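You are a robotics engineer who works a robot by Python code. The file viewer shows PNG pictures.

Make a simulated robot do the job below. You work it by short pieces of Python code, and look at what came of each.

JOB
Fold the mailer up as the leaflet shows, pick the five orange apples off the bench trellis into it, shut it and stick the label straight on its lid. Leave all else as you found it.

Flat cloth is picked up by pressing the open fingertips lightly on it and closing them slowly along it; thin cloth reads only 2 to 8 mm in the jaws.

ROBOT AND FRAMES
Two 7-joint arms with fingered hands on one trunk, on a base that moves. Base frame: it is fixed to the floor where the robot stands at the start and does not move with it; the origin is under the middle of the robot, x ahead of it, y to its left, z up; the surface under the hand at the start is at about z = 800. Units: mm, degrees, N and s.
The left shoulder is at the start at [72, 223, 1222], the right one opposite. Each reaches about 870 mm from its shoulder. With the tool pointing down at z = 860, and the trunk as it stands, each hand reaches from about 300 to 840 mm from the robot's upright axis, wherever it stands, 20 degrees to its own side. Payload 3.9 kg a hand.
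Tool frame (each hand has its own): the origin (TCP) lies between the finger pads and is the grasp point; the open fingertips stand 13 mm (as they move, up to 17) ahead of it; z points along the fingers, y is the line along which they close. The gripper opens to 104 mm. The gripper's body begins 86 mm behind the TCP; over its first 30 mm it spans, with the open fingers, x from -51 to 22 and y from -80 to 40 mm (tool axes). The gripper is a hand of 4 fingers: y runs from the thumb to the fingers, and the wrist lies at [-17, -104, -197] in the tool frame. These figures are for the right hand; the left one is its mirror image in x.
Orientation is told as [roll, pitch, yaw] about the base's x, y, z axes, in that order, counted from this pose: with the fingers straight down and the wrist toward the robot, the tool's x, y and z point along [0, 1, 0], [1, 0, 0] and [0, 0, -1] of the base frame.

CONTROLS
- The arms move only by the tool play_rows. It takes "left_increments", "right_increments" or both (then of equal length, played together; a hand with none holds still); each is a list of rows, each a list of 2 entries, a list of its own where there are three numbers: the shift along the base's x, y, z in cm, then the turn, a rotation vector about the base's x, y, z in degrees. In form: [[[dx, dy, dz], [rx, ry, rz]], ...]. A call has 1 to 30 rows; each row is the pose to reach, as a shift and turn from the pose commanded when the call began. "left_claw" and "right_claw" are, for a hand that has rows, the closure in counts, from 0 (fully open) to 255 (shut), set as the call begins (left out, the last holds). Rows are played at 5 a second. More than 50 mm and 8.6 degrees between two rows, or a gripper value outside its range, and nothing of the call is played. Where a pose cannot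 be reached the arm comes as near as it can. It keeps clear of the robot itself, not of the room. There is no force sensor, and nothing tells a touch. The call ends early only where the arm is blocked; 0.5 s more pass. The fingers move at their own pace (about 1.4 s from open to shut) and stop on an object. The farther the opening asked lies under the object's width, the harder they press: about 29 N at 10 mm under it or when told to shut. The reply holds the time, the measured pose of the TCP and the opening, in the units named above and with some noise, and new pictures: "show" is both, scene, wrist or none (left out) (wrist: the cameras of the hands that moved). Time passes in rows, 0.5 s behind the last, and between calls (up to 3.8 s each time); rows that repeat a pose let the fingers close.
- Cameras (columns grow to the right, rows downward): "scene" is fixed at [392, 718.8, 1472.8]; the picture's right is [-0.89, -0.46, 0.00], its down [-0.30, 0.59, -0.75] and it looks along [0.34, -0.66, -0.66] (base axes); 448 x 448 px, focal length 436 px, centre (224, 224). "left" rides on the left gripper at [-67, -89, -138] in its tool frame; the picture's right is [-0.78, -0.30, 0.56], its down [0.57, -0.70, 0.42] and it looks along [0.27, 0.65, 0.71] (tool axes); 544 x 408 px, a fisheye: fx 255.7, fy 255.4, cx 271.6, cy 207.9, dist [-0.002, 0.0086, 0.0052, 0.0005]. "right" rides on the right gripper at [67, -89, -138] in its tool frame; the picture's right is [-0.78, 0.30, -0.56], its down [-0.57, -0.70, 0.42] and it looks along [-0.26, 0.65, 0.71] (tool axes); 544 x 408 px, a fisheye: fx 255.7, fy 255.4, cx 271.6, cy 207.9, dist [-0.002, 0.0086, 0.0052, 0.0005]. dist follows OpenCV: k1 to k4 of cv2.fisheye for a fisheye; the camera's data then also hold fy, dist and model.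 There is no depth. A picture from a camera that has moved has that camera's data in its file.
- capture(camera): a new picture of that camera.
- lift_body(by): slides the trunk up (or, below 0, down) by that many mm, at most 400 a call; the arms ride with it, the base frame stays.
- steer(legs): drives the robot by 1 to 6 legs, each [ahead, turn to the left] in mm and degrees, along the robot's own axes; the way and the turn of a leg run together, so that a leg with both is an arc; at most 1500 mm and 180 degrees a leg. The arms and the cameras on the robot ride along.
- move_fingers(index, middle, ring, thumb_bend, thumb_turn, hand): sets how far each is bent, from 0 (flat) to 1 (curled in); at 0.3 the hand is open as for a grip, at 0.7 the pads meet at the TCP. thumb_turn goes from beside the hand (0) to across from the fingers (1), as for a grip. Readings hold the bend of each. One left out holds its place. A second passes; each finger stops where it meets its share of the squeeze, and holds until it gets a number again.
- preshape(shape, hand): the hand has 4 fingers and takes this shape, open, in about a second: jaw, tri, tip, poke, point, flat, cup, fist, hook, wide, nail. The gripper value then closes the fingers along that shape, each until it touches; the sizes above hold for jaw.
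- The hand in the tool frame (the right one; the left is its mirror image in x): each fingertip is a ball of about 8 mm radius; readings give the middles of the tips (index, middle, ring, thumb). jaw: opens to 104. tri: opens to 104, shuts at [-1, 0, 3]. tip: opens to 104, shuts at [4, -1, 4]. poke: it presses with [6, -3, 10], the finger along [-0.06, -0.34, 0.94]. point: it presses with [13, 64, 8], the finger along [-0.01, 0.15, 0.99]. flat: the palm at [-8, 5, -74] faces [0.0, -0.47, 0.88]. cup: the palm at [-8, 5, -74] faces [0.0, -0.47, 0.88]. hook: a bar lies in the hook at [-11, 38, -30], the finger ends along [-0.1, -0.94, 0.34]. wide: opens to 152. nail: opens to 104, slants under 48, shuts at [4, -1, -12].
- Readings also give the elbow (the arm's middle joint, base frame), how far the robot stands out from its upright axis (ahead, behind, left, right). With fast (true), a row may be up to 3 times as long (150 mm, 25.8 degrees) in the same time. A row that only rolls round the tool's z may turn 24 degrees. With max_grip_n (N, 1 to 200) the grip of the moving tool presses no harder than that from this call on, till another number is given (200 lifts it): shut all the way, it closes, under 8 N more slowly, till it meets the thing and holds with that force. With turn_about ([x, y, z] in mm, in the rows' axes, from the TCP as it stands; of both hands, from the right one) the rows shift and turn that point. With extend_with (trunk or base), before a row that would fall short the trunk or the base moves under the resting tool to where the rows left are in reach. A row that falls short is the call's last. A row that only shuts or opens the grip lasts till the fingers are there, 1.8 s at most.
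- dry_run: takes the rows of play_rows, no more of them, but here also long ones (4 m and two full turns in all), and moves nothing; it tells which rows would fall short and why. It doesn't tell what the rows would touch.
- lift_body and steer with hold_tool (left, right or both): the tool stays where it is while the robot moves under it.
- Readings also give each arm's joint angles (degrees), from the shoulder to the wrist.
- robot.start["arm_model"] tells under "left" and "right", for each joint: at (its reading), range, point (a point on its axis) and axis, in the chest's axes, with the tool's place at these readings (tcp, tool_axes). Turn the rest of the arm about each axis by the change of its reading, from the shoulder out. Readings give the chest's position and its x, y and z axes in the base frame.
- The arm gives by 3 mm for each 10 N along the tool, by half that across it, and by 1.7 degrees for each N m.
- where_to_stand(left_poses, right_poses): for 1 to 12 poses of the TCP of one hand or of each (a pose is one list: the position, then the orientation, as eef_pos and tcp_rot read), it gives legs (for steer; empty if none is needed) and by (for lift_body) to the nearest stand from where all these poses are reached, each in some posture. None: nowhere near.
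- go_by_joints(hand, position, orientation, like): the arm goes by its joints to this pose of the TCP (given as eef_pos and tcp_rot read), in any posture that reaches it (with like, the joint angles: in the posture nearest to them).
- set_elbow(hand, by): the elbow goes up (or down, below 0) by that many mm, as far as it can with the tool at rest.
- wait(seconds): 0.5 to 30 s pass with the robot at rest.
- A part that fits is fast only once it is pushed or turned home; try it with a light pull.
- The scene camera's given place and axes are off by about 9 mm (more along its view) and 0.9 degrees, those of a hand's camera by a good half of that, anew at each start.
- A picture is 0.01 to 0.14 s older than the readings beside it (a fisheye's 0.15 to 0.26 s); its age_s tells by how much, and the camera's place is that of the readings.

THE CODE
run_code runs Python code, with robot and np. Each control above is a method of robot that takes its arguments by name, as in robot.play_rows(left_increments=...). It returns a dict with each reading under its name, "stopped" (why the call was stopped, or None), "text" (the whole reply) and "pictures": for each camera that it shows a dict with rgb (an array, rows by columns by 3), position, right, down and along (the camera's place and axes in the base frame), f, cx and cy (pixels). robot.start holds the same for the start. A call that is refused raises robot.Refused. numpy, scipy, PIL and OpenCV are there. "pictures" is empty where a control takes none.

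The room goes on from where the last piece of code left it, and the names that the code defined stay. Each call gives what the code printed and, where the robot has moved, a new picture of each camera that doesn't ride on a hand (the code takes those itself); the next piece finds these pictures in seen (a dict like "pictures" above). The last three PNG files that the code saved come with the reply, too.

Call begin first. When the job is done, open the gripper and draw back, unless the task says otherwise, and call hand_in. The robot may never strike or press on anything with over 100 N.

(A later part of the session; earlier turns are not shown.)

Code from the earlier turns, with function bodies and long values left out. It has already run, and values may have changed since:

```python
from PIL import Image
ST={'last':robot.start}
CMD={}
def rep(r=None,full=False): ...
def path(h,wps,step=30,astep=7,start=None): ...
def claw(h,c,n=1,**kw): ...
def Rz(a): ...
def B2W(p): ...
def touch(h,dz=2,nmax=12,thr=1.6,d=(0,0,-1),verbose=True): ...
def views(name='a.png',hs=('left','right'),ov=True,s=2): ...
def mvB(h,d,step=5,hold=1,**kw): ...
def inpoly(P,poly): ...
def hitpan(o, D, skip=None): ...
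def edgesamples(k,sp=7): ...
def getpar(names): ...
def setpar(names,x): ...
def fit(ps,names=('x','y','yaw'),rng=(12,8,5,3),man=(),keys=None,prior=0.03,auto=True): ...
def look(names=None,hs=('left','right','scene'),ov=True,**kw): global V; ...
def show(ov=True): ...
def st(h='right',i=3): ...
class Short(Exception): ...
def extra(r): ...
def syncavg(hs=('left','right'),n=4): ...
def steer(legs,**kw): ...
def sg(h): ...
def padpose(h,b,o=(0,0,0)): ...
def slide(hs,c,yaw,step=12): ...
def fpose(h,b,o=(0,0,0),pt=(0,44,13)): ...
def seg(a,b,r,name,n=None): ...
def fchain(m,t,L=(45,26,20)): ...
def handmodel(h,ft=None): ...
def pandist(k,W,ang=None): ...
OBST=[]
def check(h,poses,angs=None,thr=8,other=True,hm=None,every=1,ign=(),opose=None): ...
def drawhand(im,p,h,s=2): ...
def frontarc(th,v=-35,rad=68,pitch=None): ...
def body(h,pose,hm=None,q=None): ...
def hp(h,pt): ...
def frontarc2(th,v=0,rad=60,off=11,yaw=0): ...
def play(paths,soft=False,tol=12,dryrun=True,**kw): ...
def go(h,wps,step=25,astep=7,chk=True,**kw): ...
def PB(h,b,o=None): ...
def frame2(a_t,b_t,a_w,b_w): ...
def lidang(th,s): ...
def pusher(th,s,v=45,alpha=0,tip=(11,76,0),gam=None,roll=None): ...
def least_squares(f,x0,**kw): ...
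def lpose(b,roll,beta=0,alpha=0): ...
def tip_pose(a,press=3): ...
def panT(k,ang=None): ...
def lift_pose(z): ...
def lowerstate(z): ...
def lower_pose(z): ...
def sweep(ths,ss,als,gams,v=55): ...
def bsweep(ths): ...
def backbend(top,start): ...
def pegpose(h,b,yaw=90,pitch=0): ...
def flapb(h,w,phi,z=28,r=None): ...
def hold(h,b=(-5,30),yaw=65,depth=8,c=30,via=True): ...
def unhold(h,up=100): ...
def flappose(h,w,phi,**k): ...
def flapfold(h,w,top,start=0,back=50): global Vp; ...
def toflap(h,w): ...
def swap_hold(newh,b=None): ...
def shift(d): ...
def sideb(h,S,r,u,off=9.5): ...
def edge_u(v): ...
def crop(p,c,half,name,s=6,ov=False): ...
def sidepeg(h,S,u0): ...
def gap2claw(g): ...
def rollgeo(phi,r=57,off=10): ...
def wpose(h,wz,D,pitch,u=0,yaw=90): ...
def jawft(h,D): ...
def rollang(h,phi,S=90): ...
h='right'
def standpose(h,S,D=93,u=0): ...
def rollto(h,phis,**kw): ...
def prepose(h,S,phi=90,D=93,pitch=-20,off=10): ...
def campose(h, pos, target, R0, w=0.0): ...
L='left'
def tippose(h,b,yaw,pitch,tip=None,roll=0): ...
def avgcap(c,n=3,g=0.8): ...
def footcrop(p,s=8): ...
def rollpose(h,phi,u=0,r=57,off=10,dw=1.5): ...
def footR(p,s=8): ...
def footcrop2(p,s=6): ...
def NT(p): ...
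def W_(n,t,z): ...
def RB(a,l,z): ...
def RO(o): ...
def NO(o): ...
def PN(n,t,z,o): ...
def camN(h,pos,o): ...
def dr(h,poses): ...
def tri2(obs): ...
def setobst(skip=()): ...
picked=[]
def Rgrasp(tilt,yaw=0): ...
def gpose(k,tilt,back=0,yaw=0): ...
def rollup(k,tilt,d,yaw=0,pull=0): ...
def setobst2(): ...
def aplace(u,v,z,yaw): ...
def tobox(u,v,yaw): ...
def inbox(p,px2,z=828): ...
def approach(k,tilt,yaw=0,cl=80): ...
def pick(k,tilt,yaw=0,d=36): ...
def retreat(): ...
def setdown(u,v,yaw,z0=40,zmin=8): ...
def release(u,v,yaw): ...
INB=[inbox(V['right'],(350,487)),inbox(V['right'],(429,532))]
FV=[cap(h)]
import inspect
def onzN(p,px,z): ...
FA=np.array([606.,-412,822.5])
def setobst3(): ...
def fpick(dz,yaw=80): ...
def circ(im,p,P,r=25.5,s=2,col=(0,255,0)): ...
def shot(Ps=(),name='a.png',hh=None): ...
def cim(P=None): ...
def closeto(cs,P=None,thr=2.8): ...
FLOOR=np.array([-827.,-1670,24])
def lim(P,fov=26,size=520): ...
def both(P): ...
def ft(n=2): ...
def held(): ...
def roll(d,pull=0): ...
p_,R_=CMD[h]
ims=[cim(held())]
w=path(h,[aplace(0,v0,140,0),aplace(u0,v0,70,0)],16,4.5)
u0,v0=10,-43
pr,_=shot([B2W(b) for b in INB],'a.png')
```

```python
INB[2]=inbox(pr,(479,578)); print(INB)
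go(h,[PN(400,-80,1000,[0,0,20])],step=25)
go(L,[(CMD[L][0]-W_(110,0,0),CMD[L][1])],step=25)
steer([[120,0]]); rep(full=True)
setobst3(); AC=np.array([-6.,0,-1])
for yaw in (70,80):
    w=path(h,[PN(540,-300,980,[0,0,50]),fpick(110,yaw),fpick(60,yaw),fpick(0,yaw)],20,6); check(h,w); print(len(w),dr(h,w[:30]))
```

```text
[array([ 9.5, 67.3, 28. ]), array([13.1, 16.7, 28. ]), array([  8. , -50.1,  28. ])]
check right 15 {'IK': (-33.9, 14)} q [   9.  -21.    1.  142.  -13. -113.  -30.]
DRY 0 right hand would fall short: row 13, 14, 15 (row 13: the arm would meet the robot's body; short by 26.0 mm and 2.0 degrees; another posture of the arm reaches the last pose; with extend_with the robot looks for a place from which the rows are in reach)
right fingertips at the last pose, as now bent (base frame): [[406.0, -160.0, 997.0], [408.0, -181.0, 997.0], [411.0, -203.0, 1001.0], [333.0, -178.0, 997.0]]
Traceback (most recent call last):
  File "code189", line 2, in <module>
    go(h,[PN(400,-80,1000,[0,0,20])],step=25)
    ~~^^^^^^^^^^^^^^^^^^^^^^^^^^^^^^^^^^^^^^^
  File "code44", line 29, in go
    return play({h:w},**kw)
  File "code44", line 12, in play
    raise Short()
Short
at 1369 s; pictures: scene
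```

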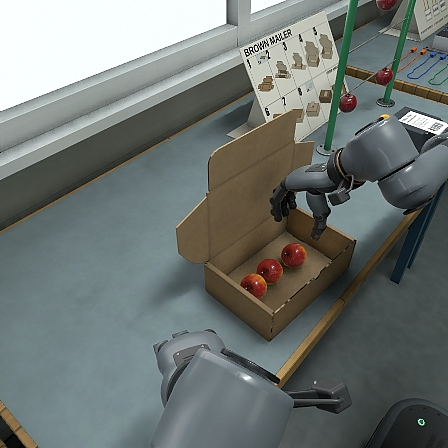

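```python
go(h,[PN(480,-20,990,[0,0,10]),PN(440,-230,990,[0,0,35])],step=25)
go(L,[(CMD[L][0]-W_(70,-40,0),CMD[L][1])],step=25)
steer([[120,0]]); rep(full=True)
setobst3(); AC=np.array([-6.,0,-1])
for yaw in (70,80):
    w=path(h,[PN(560,-330,970,[0,0,60]),fpick(110,yaw),fpick(60,yaw),fpick(0,yaw)],20,6); check(h,w); print(len(w),dr(h,w[:30]))
```

```text
check right 21 {} q [-17.  64.  26. 128.  84. -75. -13.]
check left 4 {} q [-39.  54.  55. 102. -81.  86. 126.]
[] None [149.9, 115.1, -14.1]
left [572.1 544.7 999.4] [ -0.1  -0.1 -44. ] gap 92.1 err [ 0.6  0.4 -0.4] [-0. -0. -0.]
   j [-39.8, 53.7, 55.1, 102.3, -81.2, 85.6, 125.4] elb [190.8, 577.0, 1078.8] bend [0.35, 0.35, 0.35, 0.34, 0.98] tips [[-12.3, 52.4, 3.4], [11.0, 52.5, 4.0], [33.6, 52.8, 0.3], [-0.3, -53.7, 2.7]]
right [ 488.6 -358.4  990.5] [ 0.   0.1 20.9] gap 57.4 err [-0.1  0.1 -0.1] [0. 0. 0.]
   j [-14.9, 63.1, 25.8, 128.8, 83.0, -76.9, -12.2] elb [69.8, -365.8, 1069.7] bend [0.47, 0.47, 0.47, 0.49, 0.99] tips [[10.2, 37.5, 3.6], [-11.7, 37.0, 4.2], [-33.6, 36.9, 0.1], [0.3, -38.1, 2.5]]
t 1377.6 base [149.9, 115.1, -14.1] chest [146.9, 115.9, 1188.2] stopped None
check right 17 {'wire950/ring2': (20.0, 10), 'wire950/ring1': (19.8, 11), 'disp/thumbtip': (9.0, 14), 'disp/indextip': (20.6, 14), 'wire950/palm': (23.4, 14), 'disp/index2': (21.9, 15), 'disp/index3': (20.7, 14), 'disp/thumb2': (6.4, 14), 'disp/thumb1': (3.7, 15), 'disp/index1': (20.2, 16), 'disp/thumb0': (-0.6, 16)} q [ 20.  60.  -0.  57.  93. -92. -91.]
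17 ok
check right 17 {'disp/indextip': (13.8, 16), 'disp/thumbtip': (14.9, 14), 'disp/index2': (13.4, 15), 'disp/index3': (13.3, 15), 'disp/thumb2': (13.0, 14), 'wire1069/fore': (13.4, 16), 'disp/thumb1': (10.5, 15), 'disp/index1': (12.1, 16), 'disp/thumb0': (5.3, 16)} q [  27.   59.   -5.   49.   91.  -98. -102.]
17 ok
at 1378 s; pictures: scene
```

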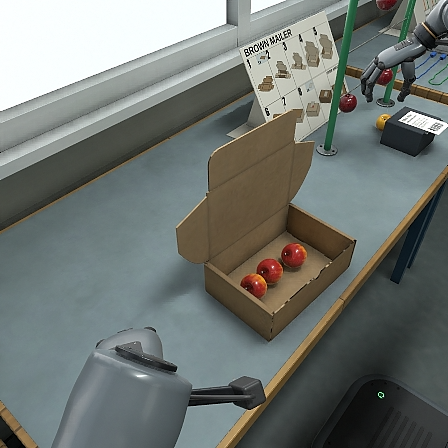

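```python
yaw=80; claw(h,98,2)
go(h,[PN(560,-330,970,[0,0,60]),fpick(110,yaw),fpick(65,yaw)],step=18,astep=6)
p,_=shot([W_(*FA)]); FV.append(p); rep(full=True)
```

```text
check right 15 {'disp/indextip': (17.4, 14), 'disp/thumbtip': (18.1, 14)} q [  25.   64.   -1.   59.   95. -102.  -94.]
left [572.2 544.6 999.4] [ -0.1  -0.1 -44. ] gap 92.1 err [ 0.7  0.3 -0.4] [-0. -0. -0.]
   j [-39.8, 53.7, 55.1, 102.3, -81.2, 85.6, 125.4] elb [190.8, 577.0, 1078.8] bend [0.35, 0.35, 0.35, 0.34, 0.98] tips [[-12.3, 52.4, 3.4], [11.0, 52.5, 4.0], [33.6, 52.8, 0.3], [-0.3, -53.7, 2.7]]
right [ 483.5 -543.1  885.4] [ 0.2  0.  66. ] gap 62.7 err [ 0.7  0.8 -1.1] [0.1 0.2 0. ]
   j [24.9, 63.0, 0.4, 58.2, 93.6, -103.2, -94.0] elb [216.7, -387.6, 1088.7] bend [0.46, 0.45, 0.45, 0.46, 0.99] tips [[9.5, 38.7, 3.9], [-10.7, 39.6, 4.1], [-33.3, 40.6, 0.7], [0.0, -40.9, 2.9]]
t 1382.3 base [149.9, 115.1, -14.1] chest [147.0, 115.8, 1188.2] stopped None
at 1382 s; pictures: scene, a.png
```

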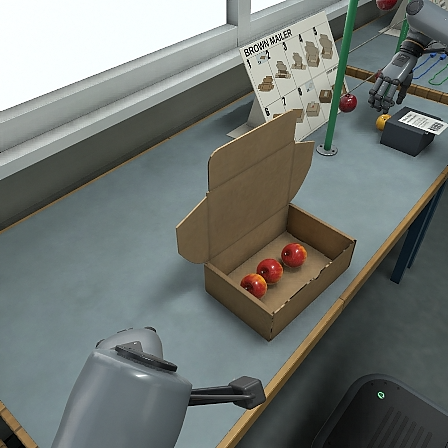

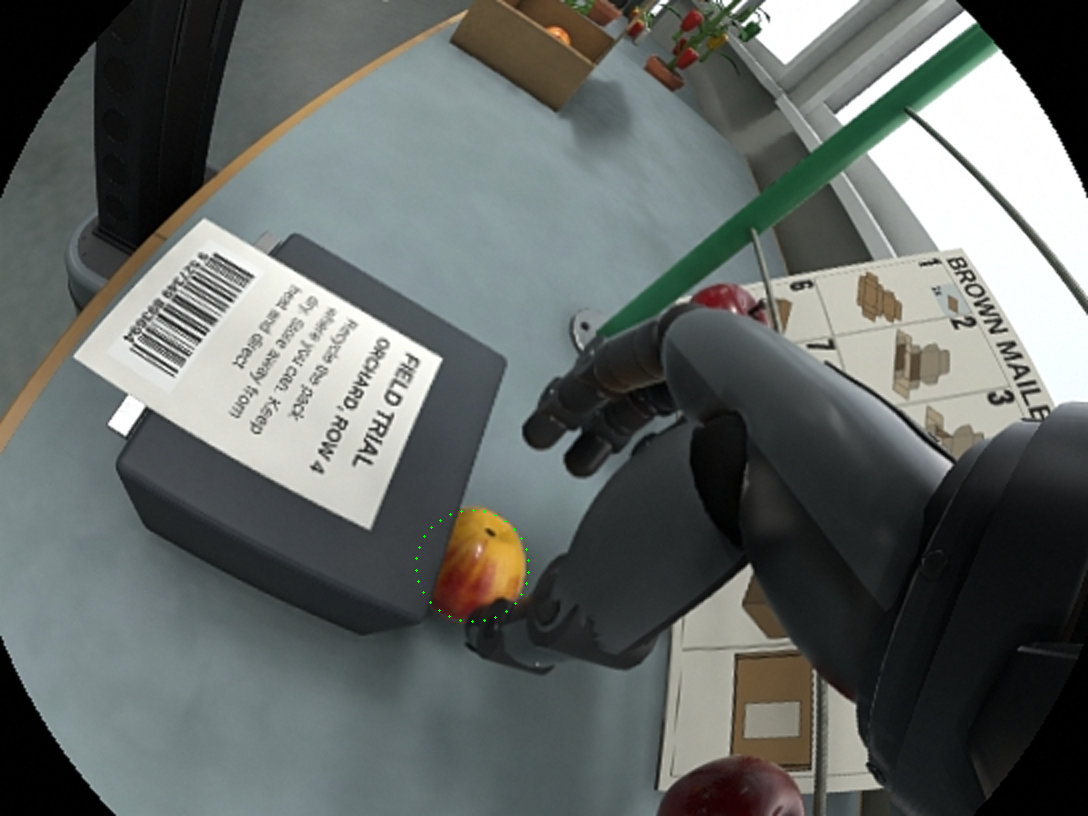

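```python
AC=np.array([-7.,0,-1.5]); FA=np.array([605.5,-412,823.])
go(h,[fpick(30,yaw),fpick(0,yaw)],step=6,astep=6); rep()
ims=[cim(W_(*FA))]
claw(h,255,1,max_grip_n=2); ft(2); ims.append(cim(W_(*FA)))
claw(h,255,2,max_grip_n=5); ft(2)
go(h,[(fpick(12,yaw)[0]+W_(3,0,0),fpick(12,yaw)[1])],step=4,chk=False); ft(2); ims.append(cim(held()))
Image.fromarray(np.hstack(ims)).save('a.png')
```

```text
check right 11 {'disp/indextip': (12.0, 8), 'disp/thumbtip': (12.2, 8), 'disp/index3': (12.3, 9), 'disp/index2': (12.4, 10), 'disp/thumb2': (11.8, 6), 'wire1069/fore': (15.3, 10), 'disp/thumb1': (9.3, 7), 'disp/thumb0': (3.8, 10), 'disp/index1': (11.0, 10)} q [  26.   58.   -3.   50.   90.  -99. -101.]
left [572.2 544.6 999.3] [ -0.1  -0.1 -44. ] gap 92.1 err [ 0.7  0.3 -0.5] [-0. -0. -0.]
right [ 482.4 -543.3  821.2] [ 0.1  0.  66. ] gap 62.7 err [ 1.   0.1 -0.3] [0.  0.1 0. ]
t 1384.9 base [149.9, 115.1, -14.1] chest [147.1, 115.8, 1188.2] stopped None
t 1388.0 gap 40.5 [[9.2, 25.8, 4.0], [-11.0, 29.1, 4.5], [-31.5, 20.9, -0.4], [0.1, -30.8, 2.5]] [0.56, 0.53, 0.6, 0.53, 1.0]
t 1390.1 gap 39.7 [[9.0, 25.2, 4.2], [-10.8, 28.6, 4.3], [-31.5, 20.9, -0.4], [0.8, -30.4, 2.6]] [0.56, 0.54, 0.61, 0.55, 1.0]
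t 1392.4 gap 36.2 [[9.1, 22.8, 4.3], [-11.4, 26.8, 3.5], [-31.1, 19.7, 0.1], [1.2, -28.2, 3.3]] [0.58, 0.55, 0.61, 0.56, 1.0]
at 1393 s; pictures: scene, a.png
```

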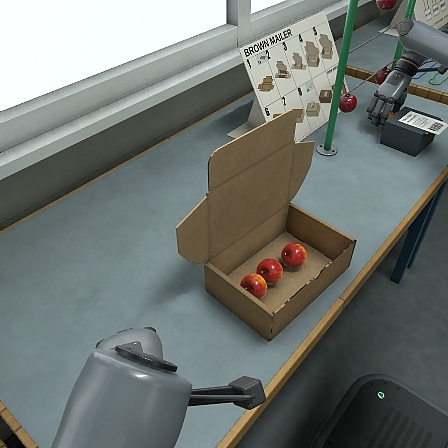

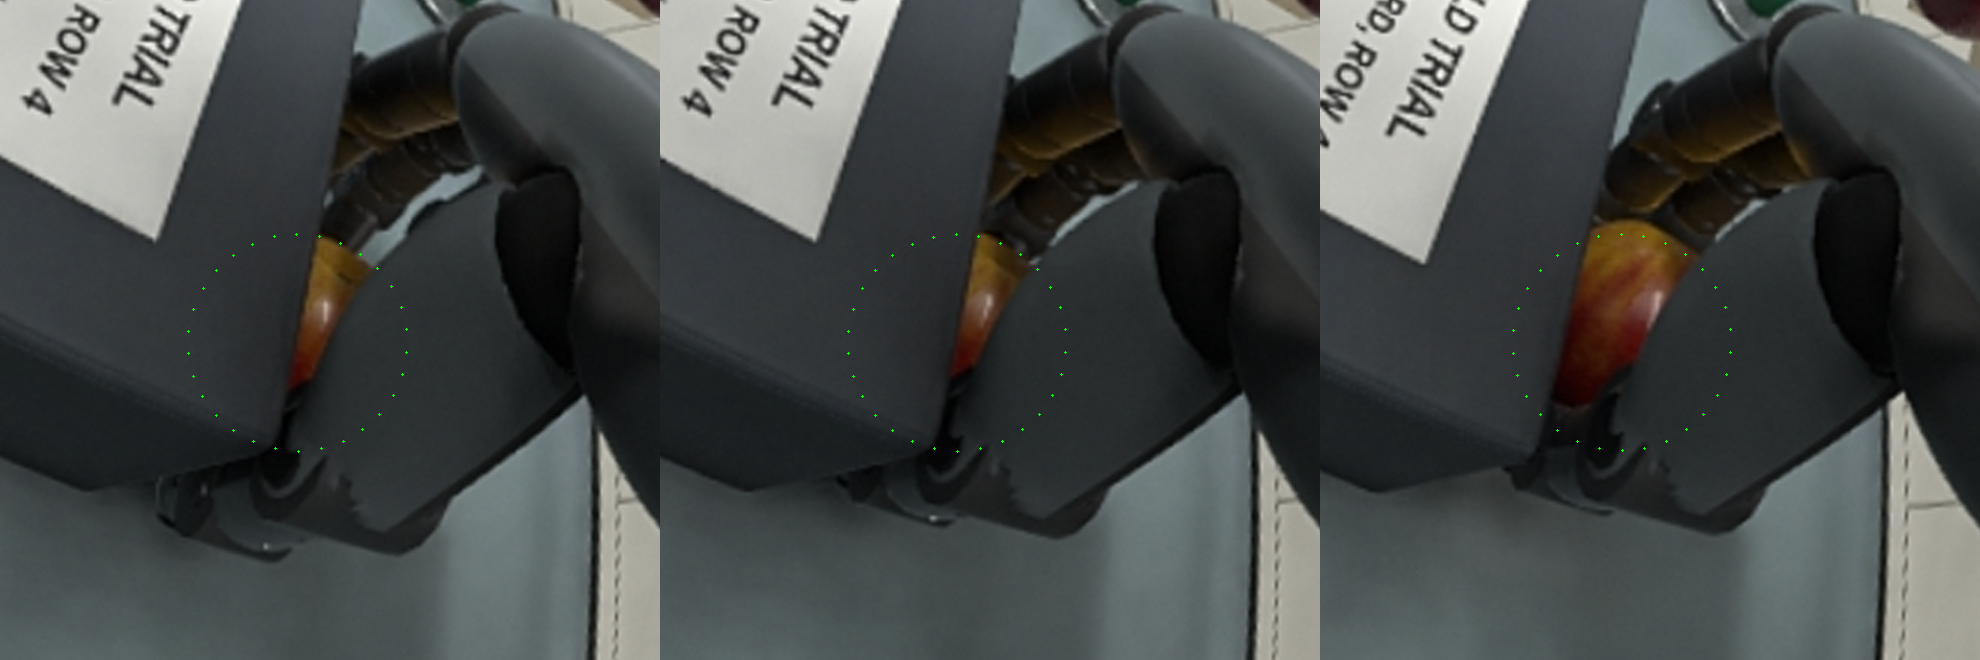

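```python
robot.wait(seconds=3); ft(1); ims=[cim(held())]
go(h,[(fpick(35,yaw)[0]+W_(3,0,0),fpick(35,yaw)[1])],step=8,chk=False); ft(1); ims.append(cim(held()))
robot.wait(seconds=4); ft(1); ims.append(cim(held()))
Image.fromarray(np.hstack(ims)).save('a.png')
```

```text
t 1396.4 gap 36.0 [[9.6, 24.5, 4.1], [-10.9, 25.9, 4.7], [-31.1, 19.7, 0.1], [1.7, -28.2, 2.7]] [0.58, 0.56, 0.61, 0.56, 0.99]
t 1398.4 gap 34.5 [[9.0, 22.5, 3.5], [-10.9, 25.9, 4.7], [-31.1, 19.7, 0.1], [0.6, -28.3, 3.5]] [0.58, 0.56, 0.61, 0.57, 1.0]
t 1403.4 gap 34.9 [[8.9, 24.0, 4.2], [-10.9, 25.9, 4.7], [-31.1, 19.7, 0.1], [0.6, -28.3, 3.5]] [0.58, 0.56, 0.61, 0.56, 1.0]
at 1404 s; pictures: scene, a.png
```

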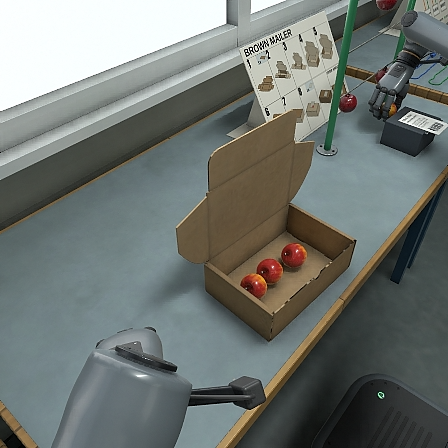

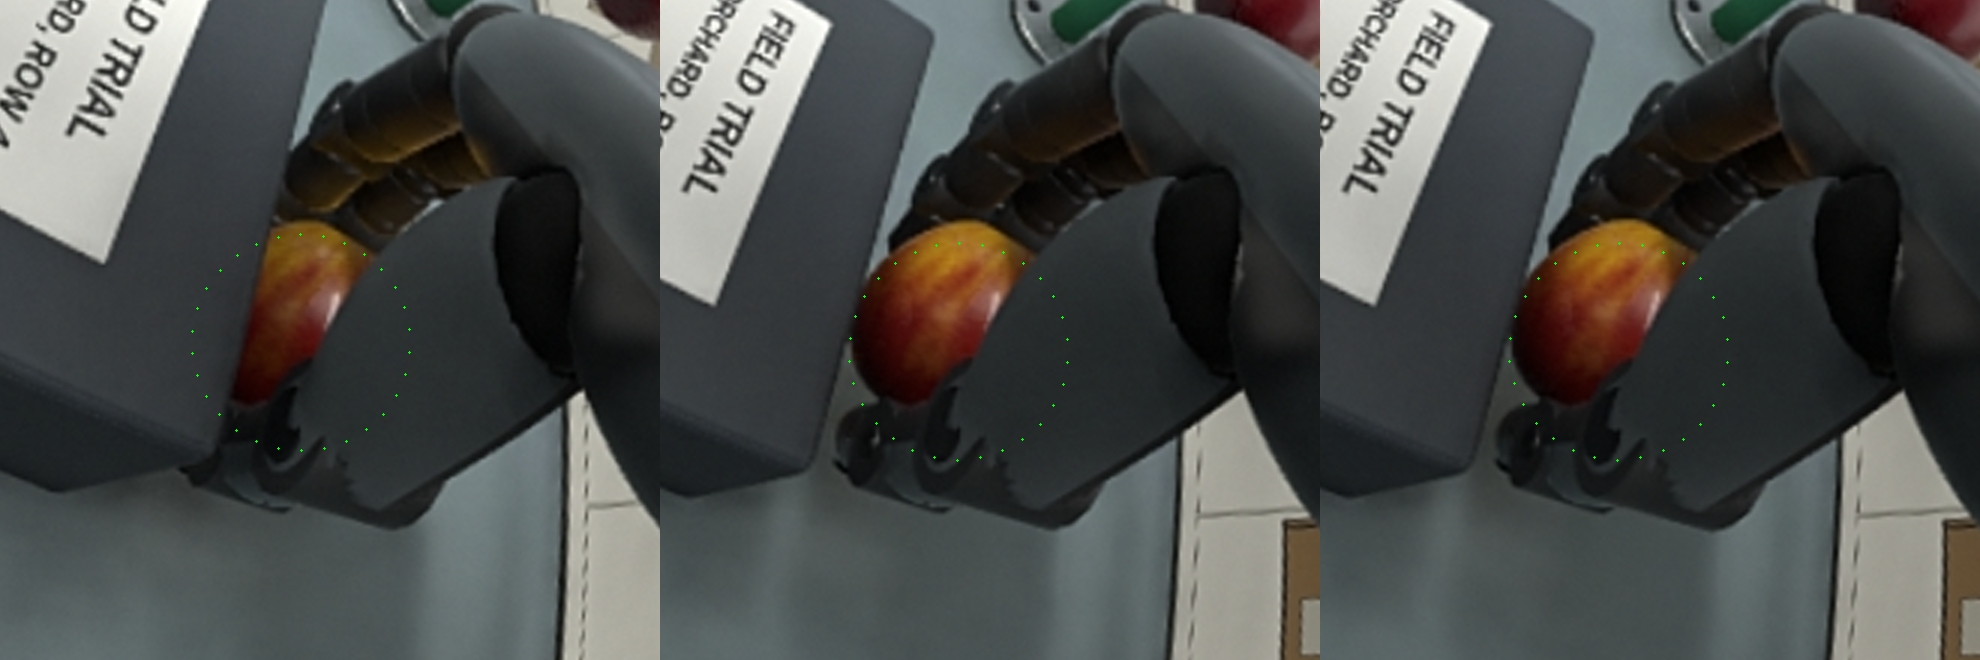

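```python
AC=np.array([-7.,0,-7]); setobst3()
for b in INB: OBST.append((B2W(b),B2W(b)+[0,0,0.1],25,'inbox'))
u0,v0,yw=-38,-22,92
w=path(h,[fpick(90,80),PN(560,-330,930,[0,0,72]),PN(540,-100,930,[0,0,70]),aplace(u0,v0-20,140,85),aplace(u0,v0,80,yw)],18,4.5); check(h,w); check(h,[aplace(u0,v0,27,yw)]); print(len(w))
play({h:w}); ft(1); ims=[cim(held())]; Image.fromarray(np.hstack(ims)).save('a.png'); rep()
```

```text
check right 46 {'disp/index2': (21.8, 0), 'disp/index3': (14.9, 0), 'disp/indextip': (12.9, 0), 'disp/thumbtip': (14.7, 0), 'inbox/ringtip': (22.7, 45)} q [ 14.   9. -51. 125.  33. -89. -18.]
check right 1 {'base/indextip': (4.8, 0), 'base/middletip': (4.3, 0), 'base/thumbtip': (5.5, 0), 'table/indextip': (7.8, 0), 'table/middletip': (7.3, 0), 'inbox/ring2': (-4.7, 0), 'inbox/thumb1': (17.5, 0)} q [ 20.  20. -59. 121.  38. -74. -13.]
46
t 1414.6 gap 31.8 [[9.0, 20.2, 3.1], [-11.2, 24.1, 3.4], [-30.8, 16.5, 0.4], [0.2, -25.1, 1.9]] [0.61, 0.58, 0.64, 0.56, 1.0]
left [572.3 544.8 999.3] [ -0.1  -0.1 -44. ] gap 92.1 err [ 0.8  0.5 -0.5] [-0. -0. -0.]
right [504.3 142.  872.6] [ 0.1 -0.2 73.4] gap 31.8 err [-0.   0.7 -0.4] [ 0.2  0.  -0.2]
t 1415.1 base [149.9, 115.1, -14.1] chest [147.6, 115.5, 1188.4] stopped None
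at 1415 s; pictures: scene, a.png
```

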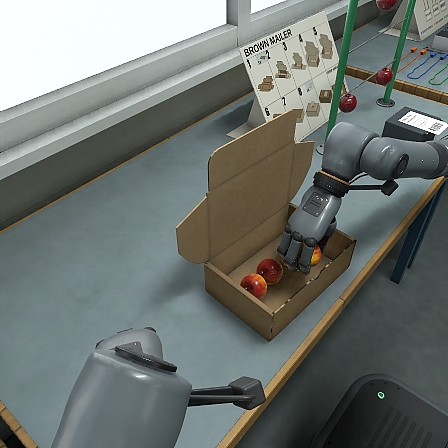

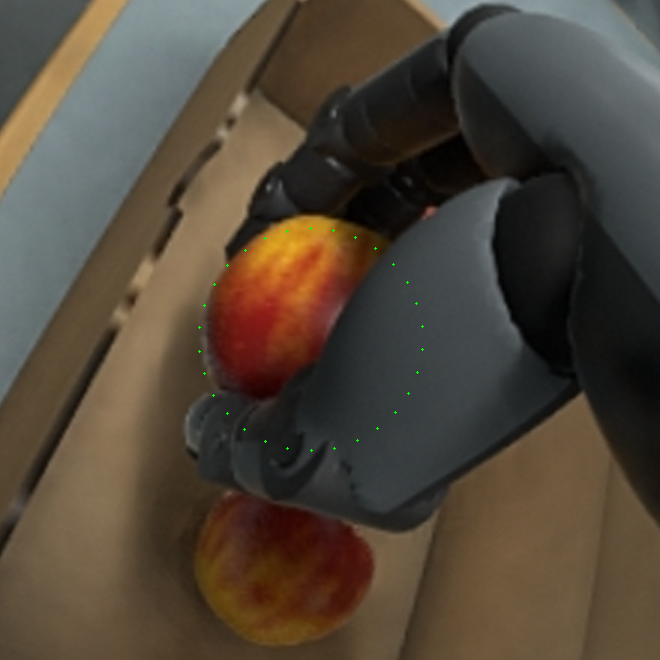

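```python
AC=np.array([-7.,0,-11]); u0,v0=-40,-24
go(h,[aplace(u0,v0,45,yw),aplace(u0,v0,28.5,yw)],step=5,chk=False); rep(); ft(1)
claw(h,150,3,max_grip_n=5); claw(h,122,2)
mvB(h,[0,0,50],step=8,hold=0); go(h,[aplace(-25,-30,160,60)],step=20)
INB.append(np.array([u0,v0,28.]))
pr,_=shot([B2W(b) for b in INB],'a.png')
```

```text
left [572.2 544.8 999.2] [ -0.1  -0.1 -44. ] gap 92.1 err [ 0.7  0.5 -0.6] [-0. -0. -0.]
right [502.4 139.5 817.7] [ 0.1 -0.2 73.4] gap 31.8 err [ 0.6 -0.5  0.2] [ 0.2  0.  -0.2]
t 1417.9 base [149.9, 115.1, -14.1] chest [147.6, 115.5, 1188.4] stopped None
t 1418.4 gap 31.8 [[9.0, 20.2, 3.1], [-11.2, 24.1, 3.4], [-30.8, 16.5, 0.4], [0.2, -25.1, 1.9]] [0.61, 0.58, 0.64, 0.56, 1.0]
check right 5 {} q [ 29.  16. -58. 134.  22. -94.  27.]
at 1425 s; pictures: scene, a.png
```

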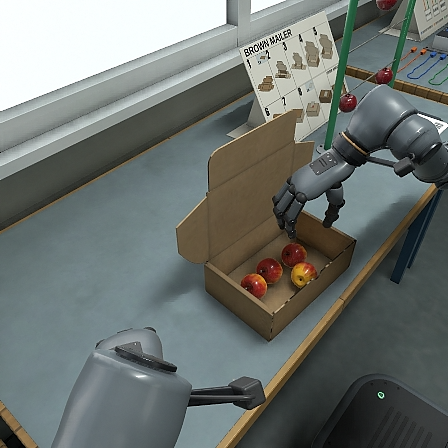

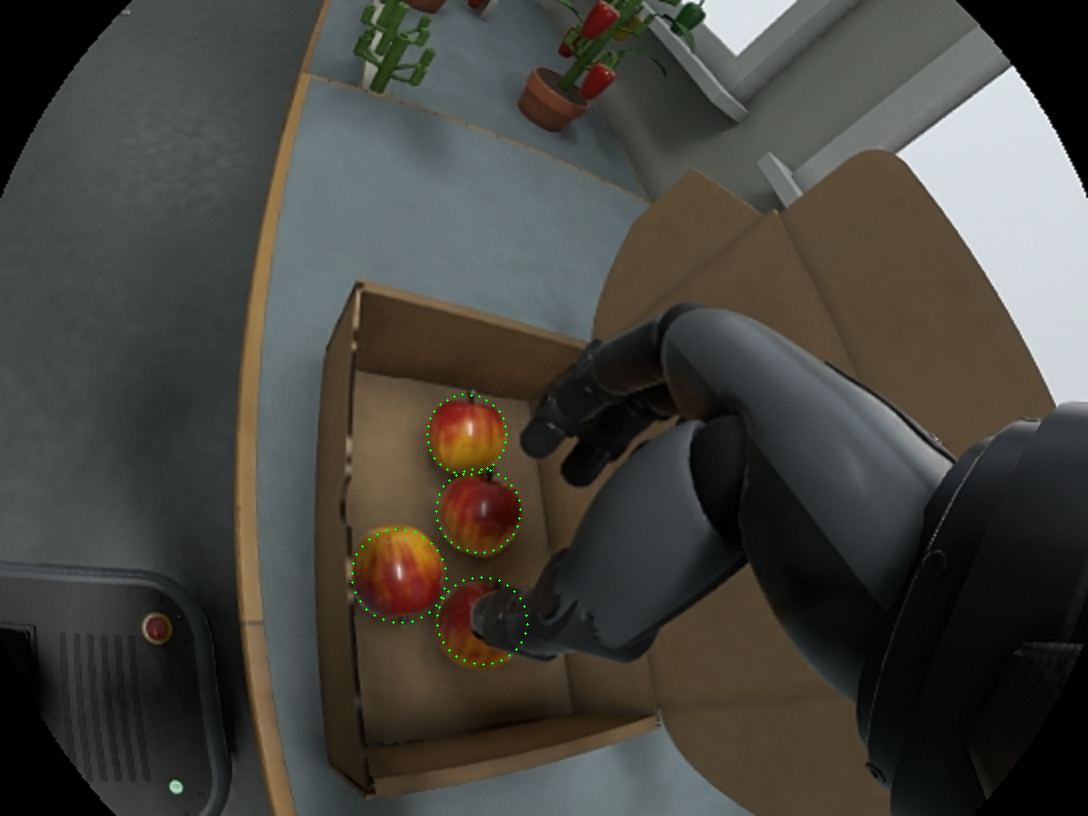

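```python
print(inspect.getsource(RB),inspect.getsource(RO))
setobst2()
go(h,[PN(490,100,1000,[0,0,40]),PN(470,-200,1020,[0,0,20])],step=25)
steer([[-130,0]])
go(L,[(RB([380,340,1030]),RO([0,0,-30]))],step=25)
go(h,[(RB([360,-340,1030]),RO([0,0,0])),(RB([200,-520,1020]),RO([0,0,-90]))],step=25)
rep(full=True); print(ST['last']['stands out'])
p1,_=shot([W_(*FLOOR)],'a.png')
```

```text
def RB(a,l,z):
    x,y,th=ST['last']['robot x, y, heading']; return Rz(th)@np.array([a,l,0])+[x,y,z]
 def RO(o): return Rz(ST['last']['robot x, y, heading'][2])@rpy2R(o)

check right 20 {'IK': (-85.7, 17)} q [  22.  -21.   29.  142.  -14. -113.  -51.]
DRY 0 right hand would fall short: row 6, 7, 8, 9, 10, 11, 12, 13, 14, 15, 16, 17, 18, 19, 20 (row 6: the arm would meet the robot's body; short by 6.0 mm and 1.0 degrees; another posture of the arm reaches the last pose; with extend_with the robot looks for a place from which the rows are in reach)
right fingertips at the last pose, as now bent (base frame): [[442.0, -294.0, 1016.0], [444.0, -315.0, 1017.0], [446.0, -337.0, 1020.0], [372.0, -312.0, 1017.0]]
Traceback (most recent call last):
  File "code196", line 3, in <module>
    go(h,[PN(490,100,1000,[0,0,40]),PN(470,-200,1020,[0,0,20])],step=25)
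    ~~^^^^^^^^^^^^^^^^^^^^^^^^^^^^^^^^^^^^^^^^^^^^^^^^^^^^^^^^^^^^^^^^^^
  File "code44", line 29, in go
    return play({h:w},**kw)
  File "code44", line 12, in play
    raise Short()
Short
at 1425 s; pictures: scene
```

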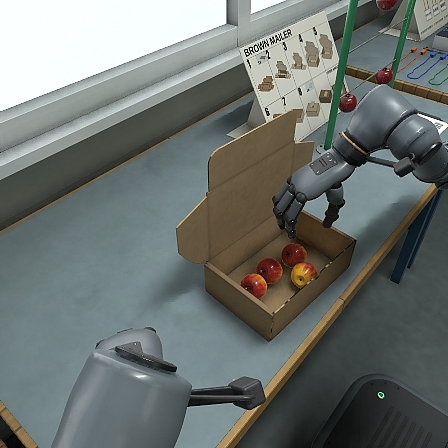

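```python
steer([[-140,0]])
go(L,[(RB([380,360,1030]),RO([0,0,-30]))],step=25)
go(h,[(RB([470,-100,990]),RO([0,0,40])),(RB([430,-400,1020]),RO([0,0,10])),(RB([230,-570,1010]),RO([0,0,-85]))],step=28)
rep(full=True); print(ST['last']['stands out'])
p1,_=shot([W_(*FLOOR)],'a.png')
```

```text
[] None [11.0, 148.4, -14.4]
Traceback (most recent call last):
  File "code197", line 2, in <module>
    go(L,[(RB([380,360,1030]),RO([0,0,-30]))],step=25)
           ~~^^^^^^^^^^^^^^^^
TypeError: RB() missing 2 required positional arguments: 'l' and 'z'
at 1427 s; pictures: scene
```

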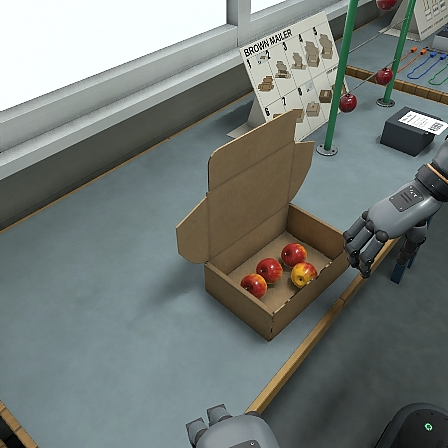

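```python
def PR(a,l,z,o): return (RB(a,l,z),RO(o))
go(L,[PR(380,400,1030,[0,0,-30])],step=25)
go(h,[PR(480,-100,990,[0,0,40]),PR(430,-400,1020,[0,0,10]),PR(230,-570,1010,[0,0,-85])],step=28)
rep(full=True); print(ST['last']['stands out'])
p1,_=shot([W_(*FLOOR)],'a.png')
```

```text
check left 6 {} q [-32.  65.  45. 115. -84.  77. 150.]
check right 34 {'IK': (-16.7, 28)} q [ -34.   37.   46.  142.   24. -113.   67.]
DRY 0 right hand would fall short: row 26, 27, 28, 29, 30 (row 26: joint 4, 6 at its end (1 is at the shoulder); short by 10.0 mm and 3.0 degrees; another posture of the arm reaches the last pose; with extend_with the robot looks for a place from which the rows are in reach)
right fingertips at the last pose, as now bent (base frame): [[179.0, -459.0, 1009.0], [159.0, -466.0, 1010.0], [138.0, -472.0, 1013.0], [148.0, -395.0, 1010.0]]
Traceback (most recent call last):
  File "code198", line 3, in <module>
    go(h,[PR(480,-100,990,[0,0,40]),PR(430,-400,1020,[0,0,10]),PR(230,-570,1010,[0,0,-85])],step=28)
    ~~^^^^^^^^^^^^^^^^^^^^^^^^^^^^^^^^^^^^^^^^^^^^^^^^^^^^^^^^^^^^^^^^^^^^^^^^^^^^^^^^^^^^^^^^^^^^^^
  File "code44", line 29, in go
    return play({h:w},**kw)
  File "code44", line 12, in play
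    raise Short()
Short
at 1429 s; pictures: scene
```

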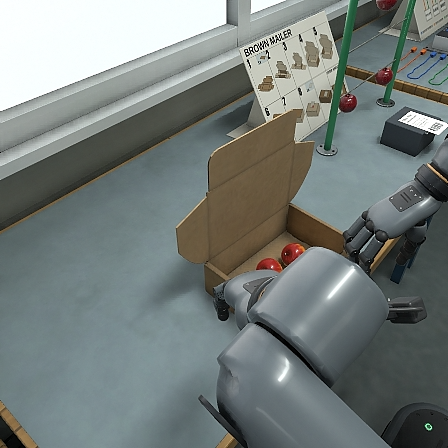

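```python
go(h,[PR(480,-100,990,[0,0,40]),PR(440,-380,1010,[0,0,0])],step=28)
r=robot.lift_body(by=160); ST['last']=r; print(extra(r),r['stopped']); syncavg(n=2); rep()
steer([[0,-60]]); rep(); print(ST['last']['stands out'])
p1,_=shot([W_(*FLOOR)],'a.png'); p2,_=shot([W_(*FLOOR)],'b.png',hh='left')
```

```text
check right 20 {} q [   2.   29.   22.  139.   37. -107.    9.]
[] None
left [ 478.4  440.1 1191.6] [  0.1   0.2 -44.5] gap 92.1 err [0. 0. 0.] [-0. -0.  0.]
right [ 343.4 -329.2 1171.3] [  0.3   0.  -14. ] gap 53.9 err [0. 0. 0.] [ 0. -0.  0.]
t 1437.2 base [11.1, 148.4, -14.4] chest [11.4, 148.9, 1346.1] stopped None
[] None [10.7, 150.0, -74.2]
left [ 496.1 -108.9 1190. ] [  -0.1    0.1 -104.5] gap 92.1 err [0. 0. 0.] [-0. -0. -0.]
right [-238.5 -377.3 1170.9] [  0.2  -0.1 -74.5] gap 53.9 err [ 0.  -0.1  0. ] [ 0.  0. -0.]
t 1441.4 base [10.6, 150.1, -74.1] chest [11.5, 148.7, 1346.1] stopped None
[508.0, 235.0, 575.0, 473.0]
at 1442 s; pictures: scene, a.png, b.png
```

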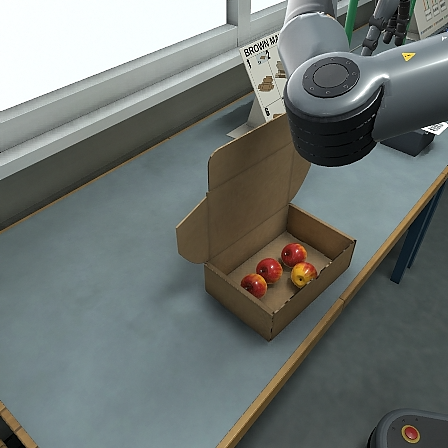

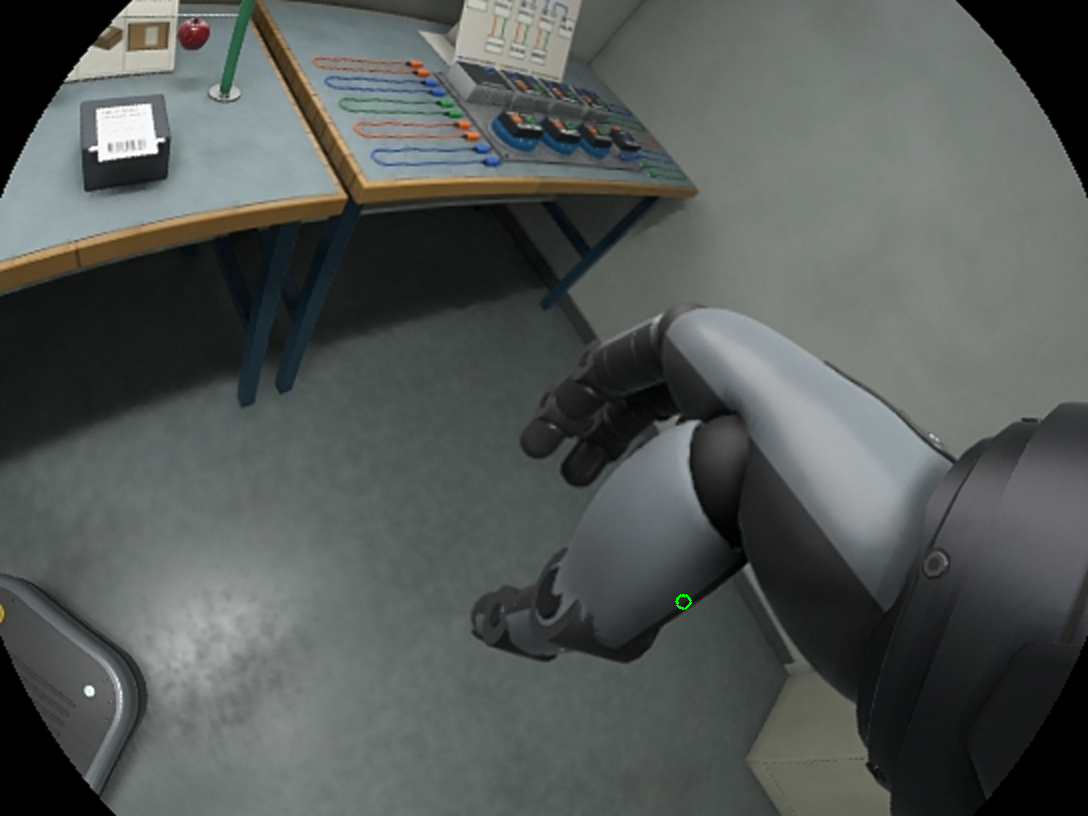

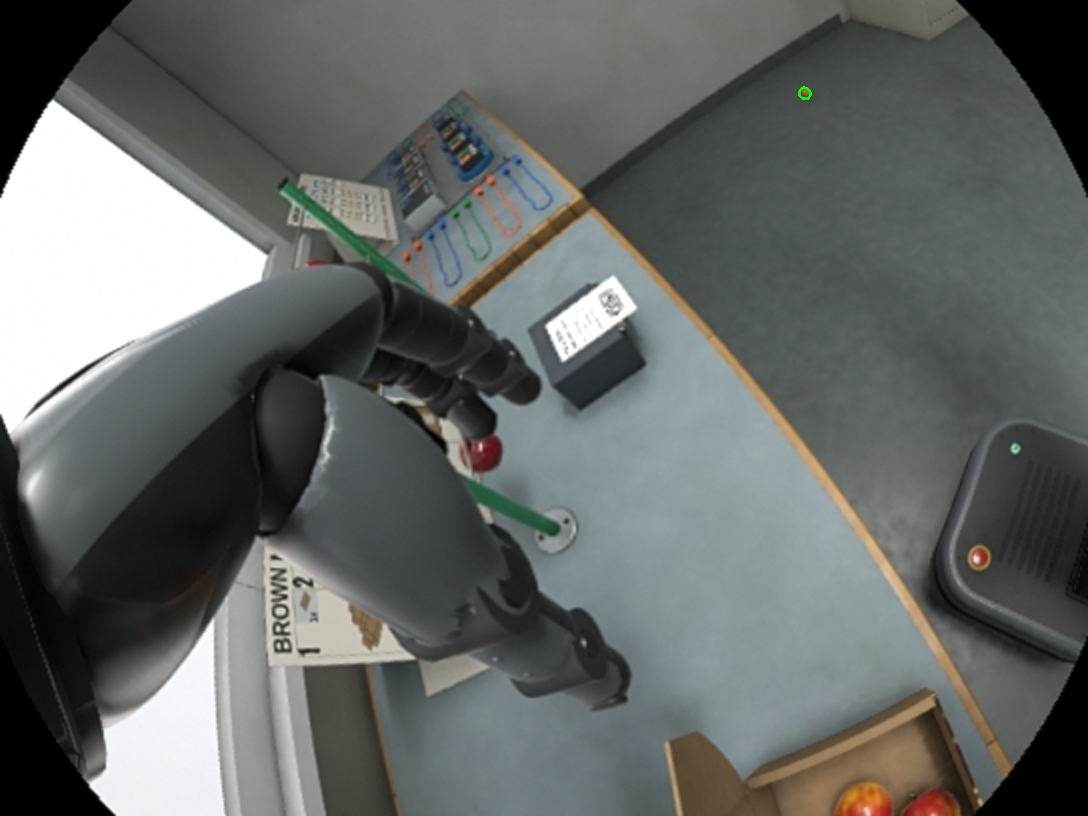

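```python
print(onzN(p1,(750,763),0),onzN(p1,(792,672),0),onzN(p2,(930,40),0),onzN(p2,(805,93),24))
steer([[0,-48],[900,0]]); rep()
p1,_=shot([W_(*FLOOR)],'a.png'); p2,_=shot([W_(*FLOOR)],'b.png',hh='left')
```

```text
[-1615. -1531.     0.] [-1589.4 -2079.5     0. ] [-1579.3 -1515.1     0. ] [ -827.2 -1666.     24. ]
[] None [-464.1, -617.2, -121.7]
left [ -331.2 -1148.6  1191. ] [   0.     0.2 -152.4] gap 92.1 err [-0.2 -0.6  0. ] [-0.  0.  0.]
right [-1022.9  -783.9  1171.1] [   0.4    0.  -122.4] gap 53.9 err [-0.6 -0.2  0. ] [0. 0. 0.]
t 1450.5 base [-464.0, -617.2, -121.7] chest [-463.7, -614.8, 1346.8] stopped None
at 1452 s; pictures: scene, a.png, b.png
```

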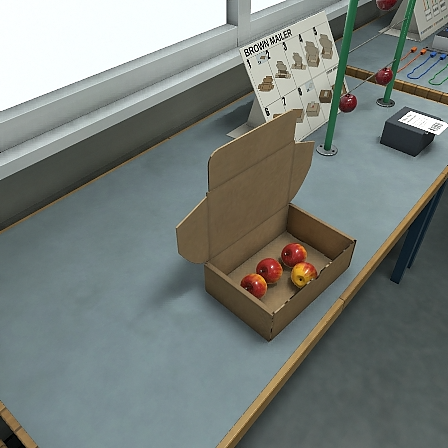

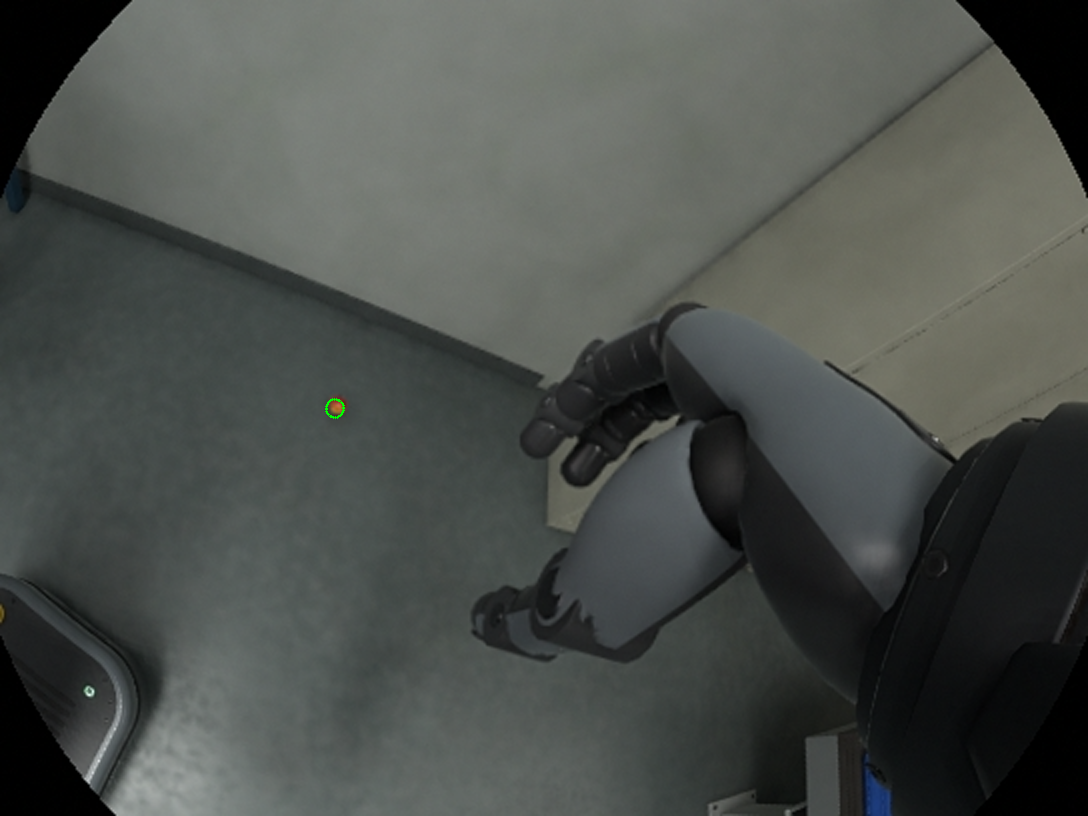

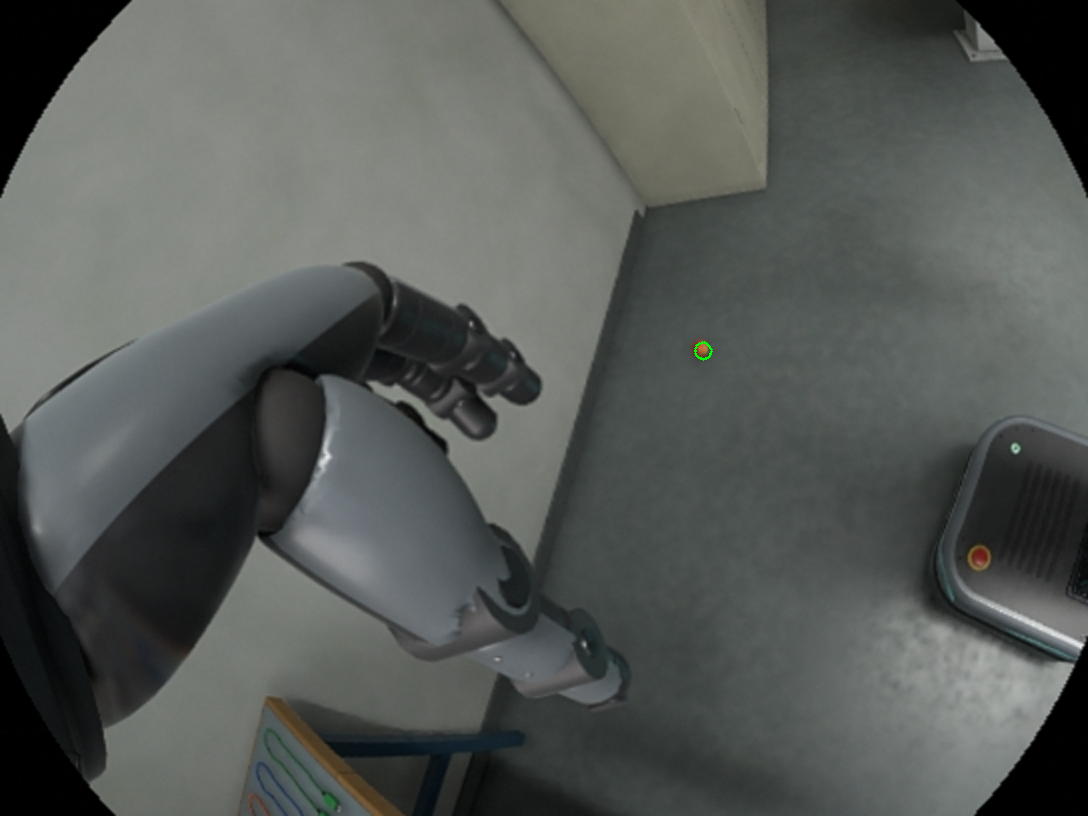

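```python
def toR(P):
    x,y,th=ST['last']['robot x, y, heading']; return Rz(th).T@(np.array(P)-[x,y,0])
print(toR(W_(*FLOOR)))
steer([[480,0]]); print(toR(W_(*FLOOR)))
r=robot.lift_body(by=-400); ST['last']=r; print(extra(r),r['stopped']); syncavg(n=2); rep(full=True)
p1,_=shot([W_(*FLOOR)],'a.png'); p2,_=shot([W_(*FLOOR)],'b.png',hh='left')
```

```text
[1073.4 -209.7   24. ]
[] None [-720.4, -1024.5, -121.8]
[ 592.5 -204.5   24. ]
[] None
left [ -584.8 -1556.2   790.6] [   0.     0.2 -152.4] gap 92.1 err [ 0.3 -0.5 -1. ] [-0.  0.  0.]
   j [-31.4, 65.0, 45.0, 115.5, -84.0, 77.5, 150.2] elb [-298.2, -1268.6, 860.2] bend [0.35, 0.35, 0.35, 0.34, 0.98] tips [[-12.3, 52.4, 3.4], [11.0, 52.5, 4.0], [33.6, 52.8, 0.3], [-0.3, -53.7, 2.7]]
right [-1276.1 -1191.7   771.4] [   0.4    0.  -122.4] gap 53.9 err [ 0.1  0.  -0.1] [0. 0. 0.]
   j [-1.7, 35.2, 22.3, 139.0, 42.2, -102.4, 13.9] elb [-1103.0, -885.8, 719.1] bend [0.49, 0.49, 0.49, 0.49, 1.0] tips [[10.1, 34.5, 3.4], [-11.2, 34.4, 2.8], [-32.2, 35.0, -0.4], [0.1, -35.9, 2.4]]
t 1462.3 base [-720.4, -1024.5, -121.8] chest [-719.4, -1021.5, 949.4] stopped None
at 1463 s; pictures: scene, a.png, b.png
```

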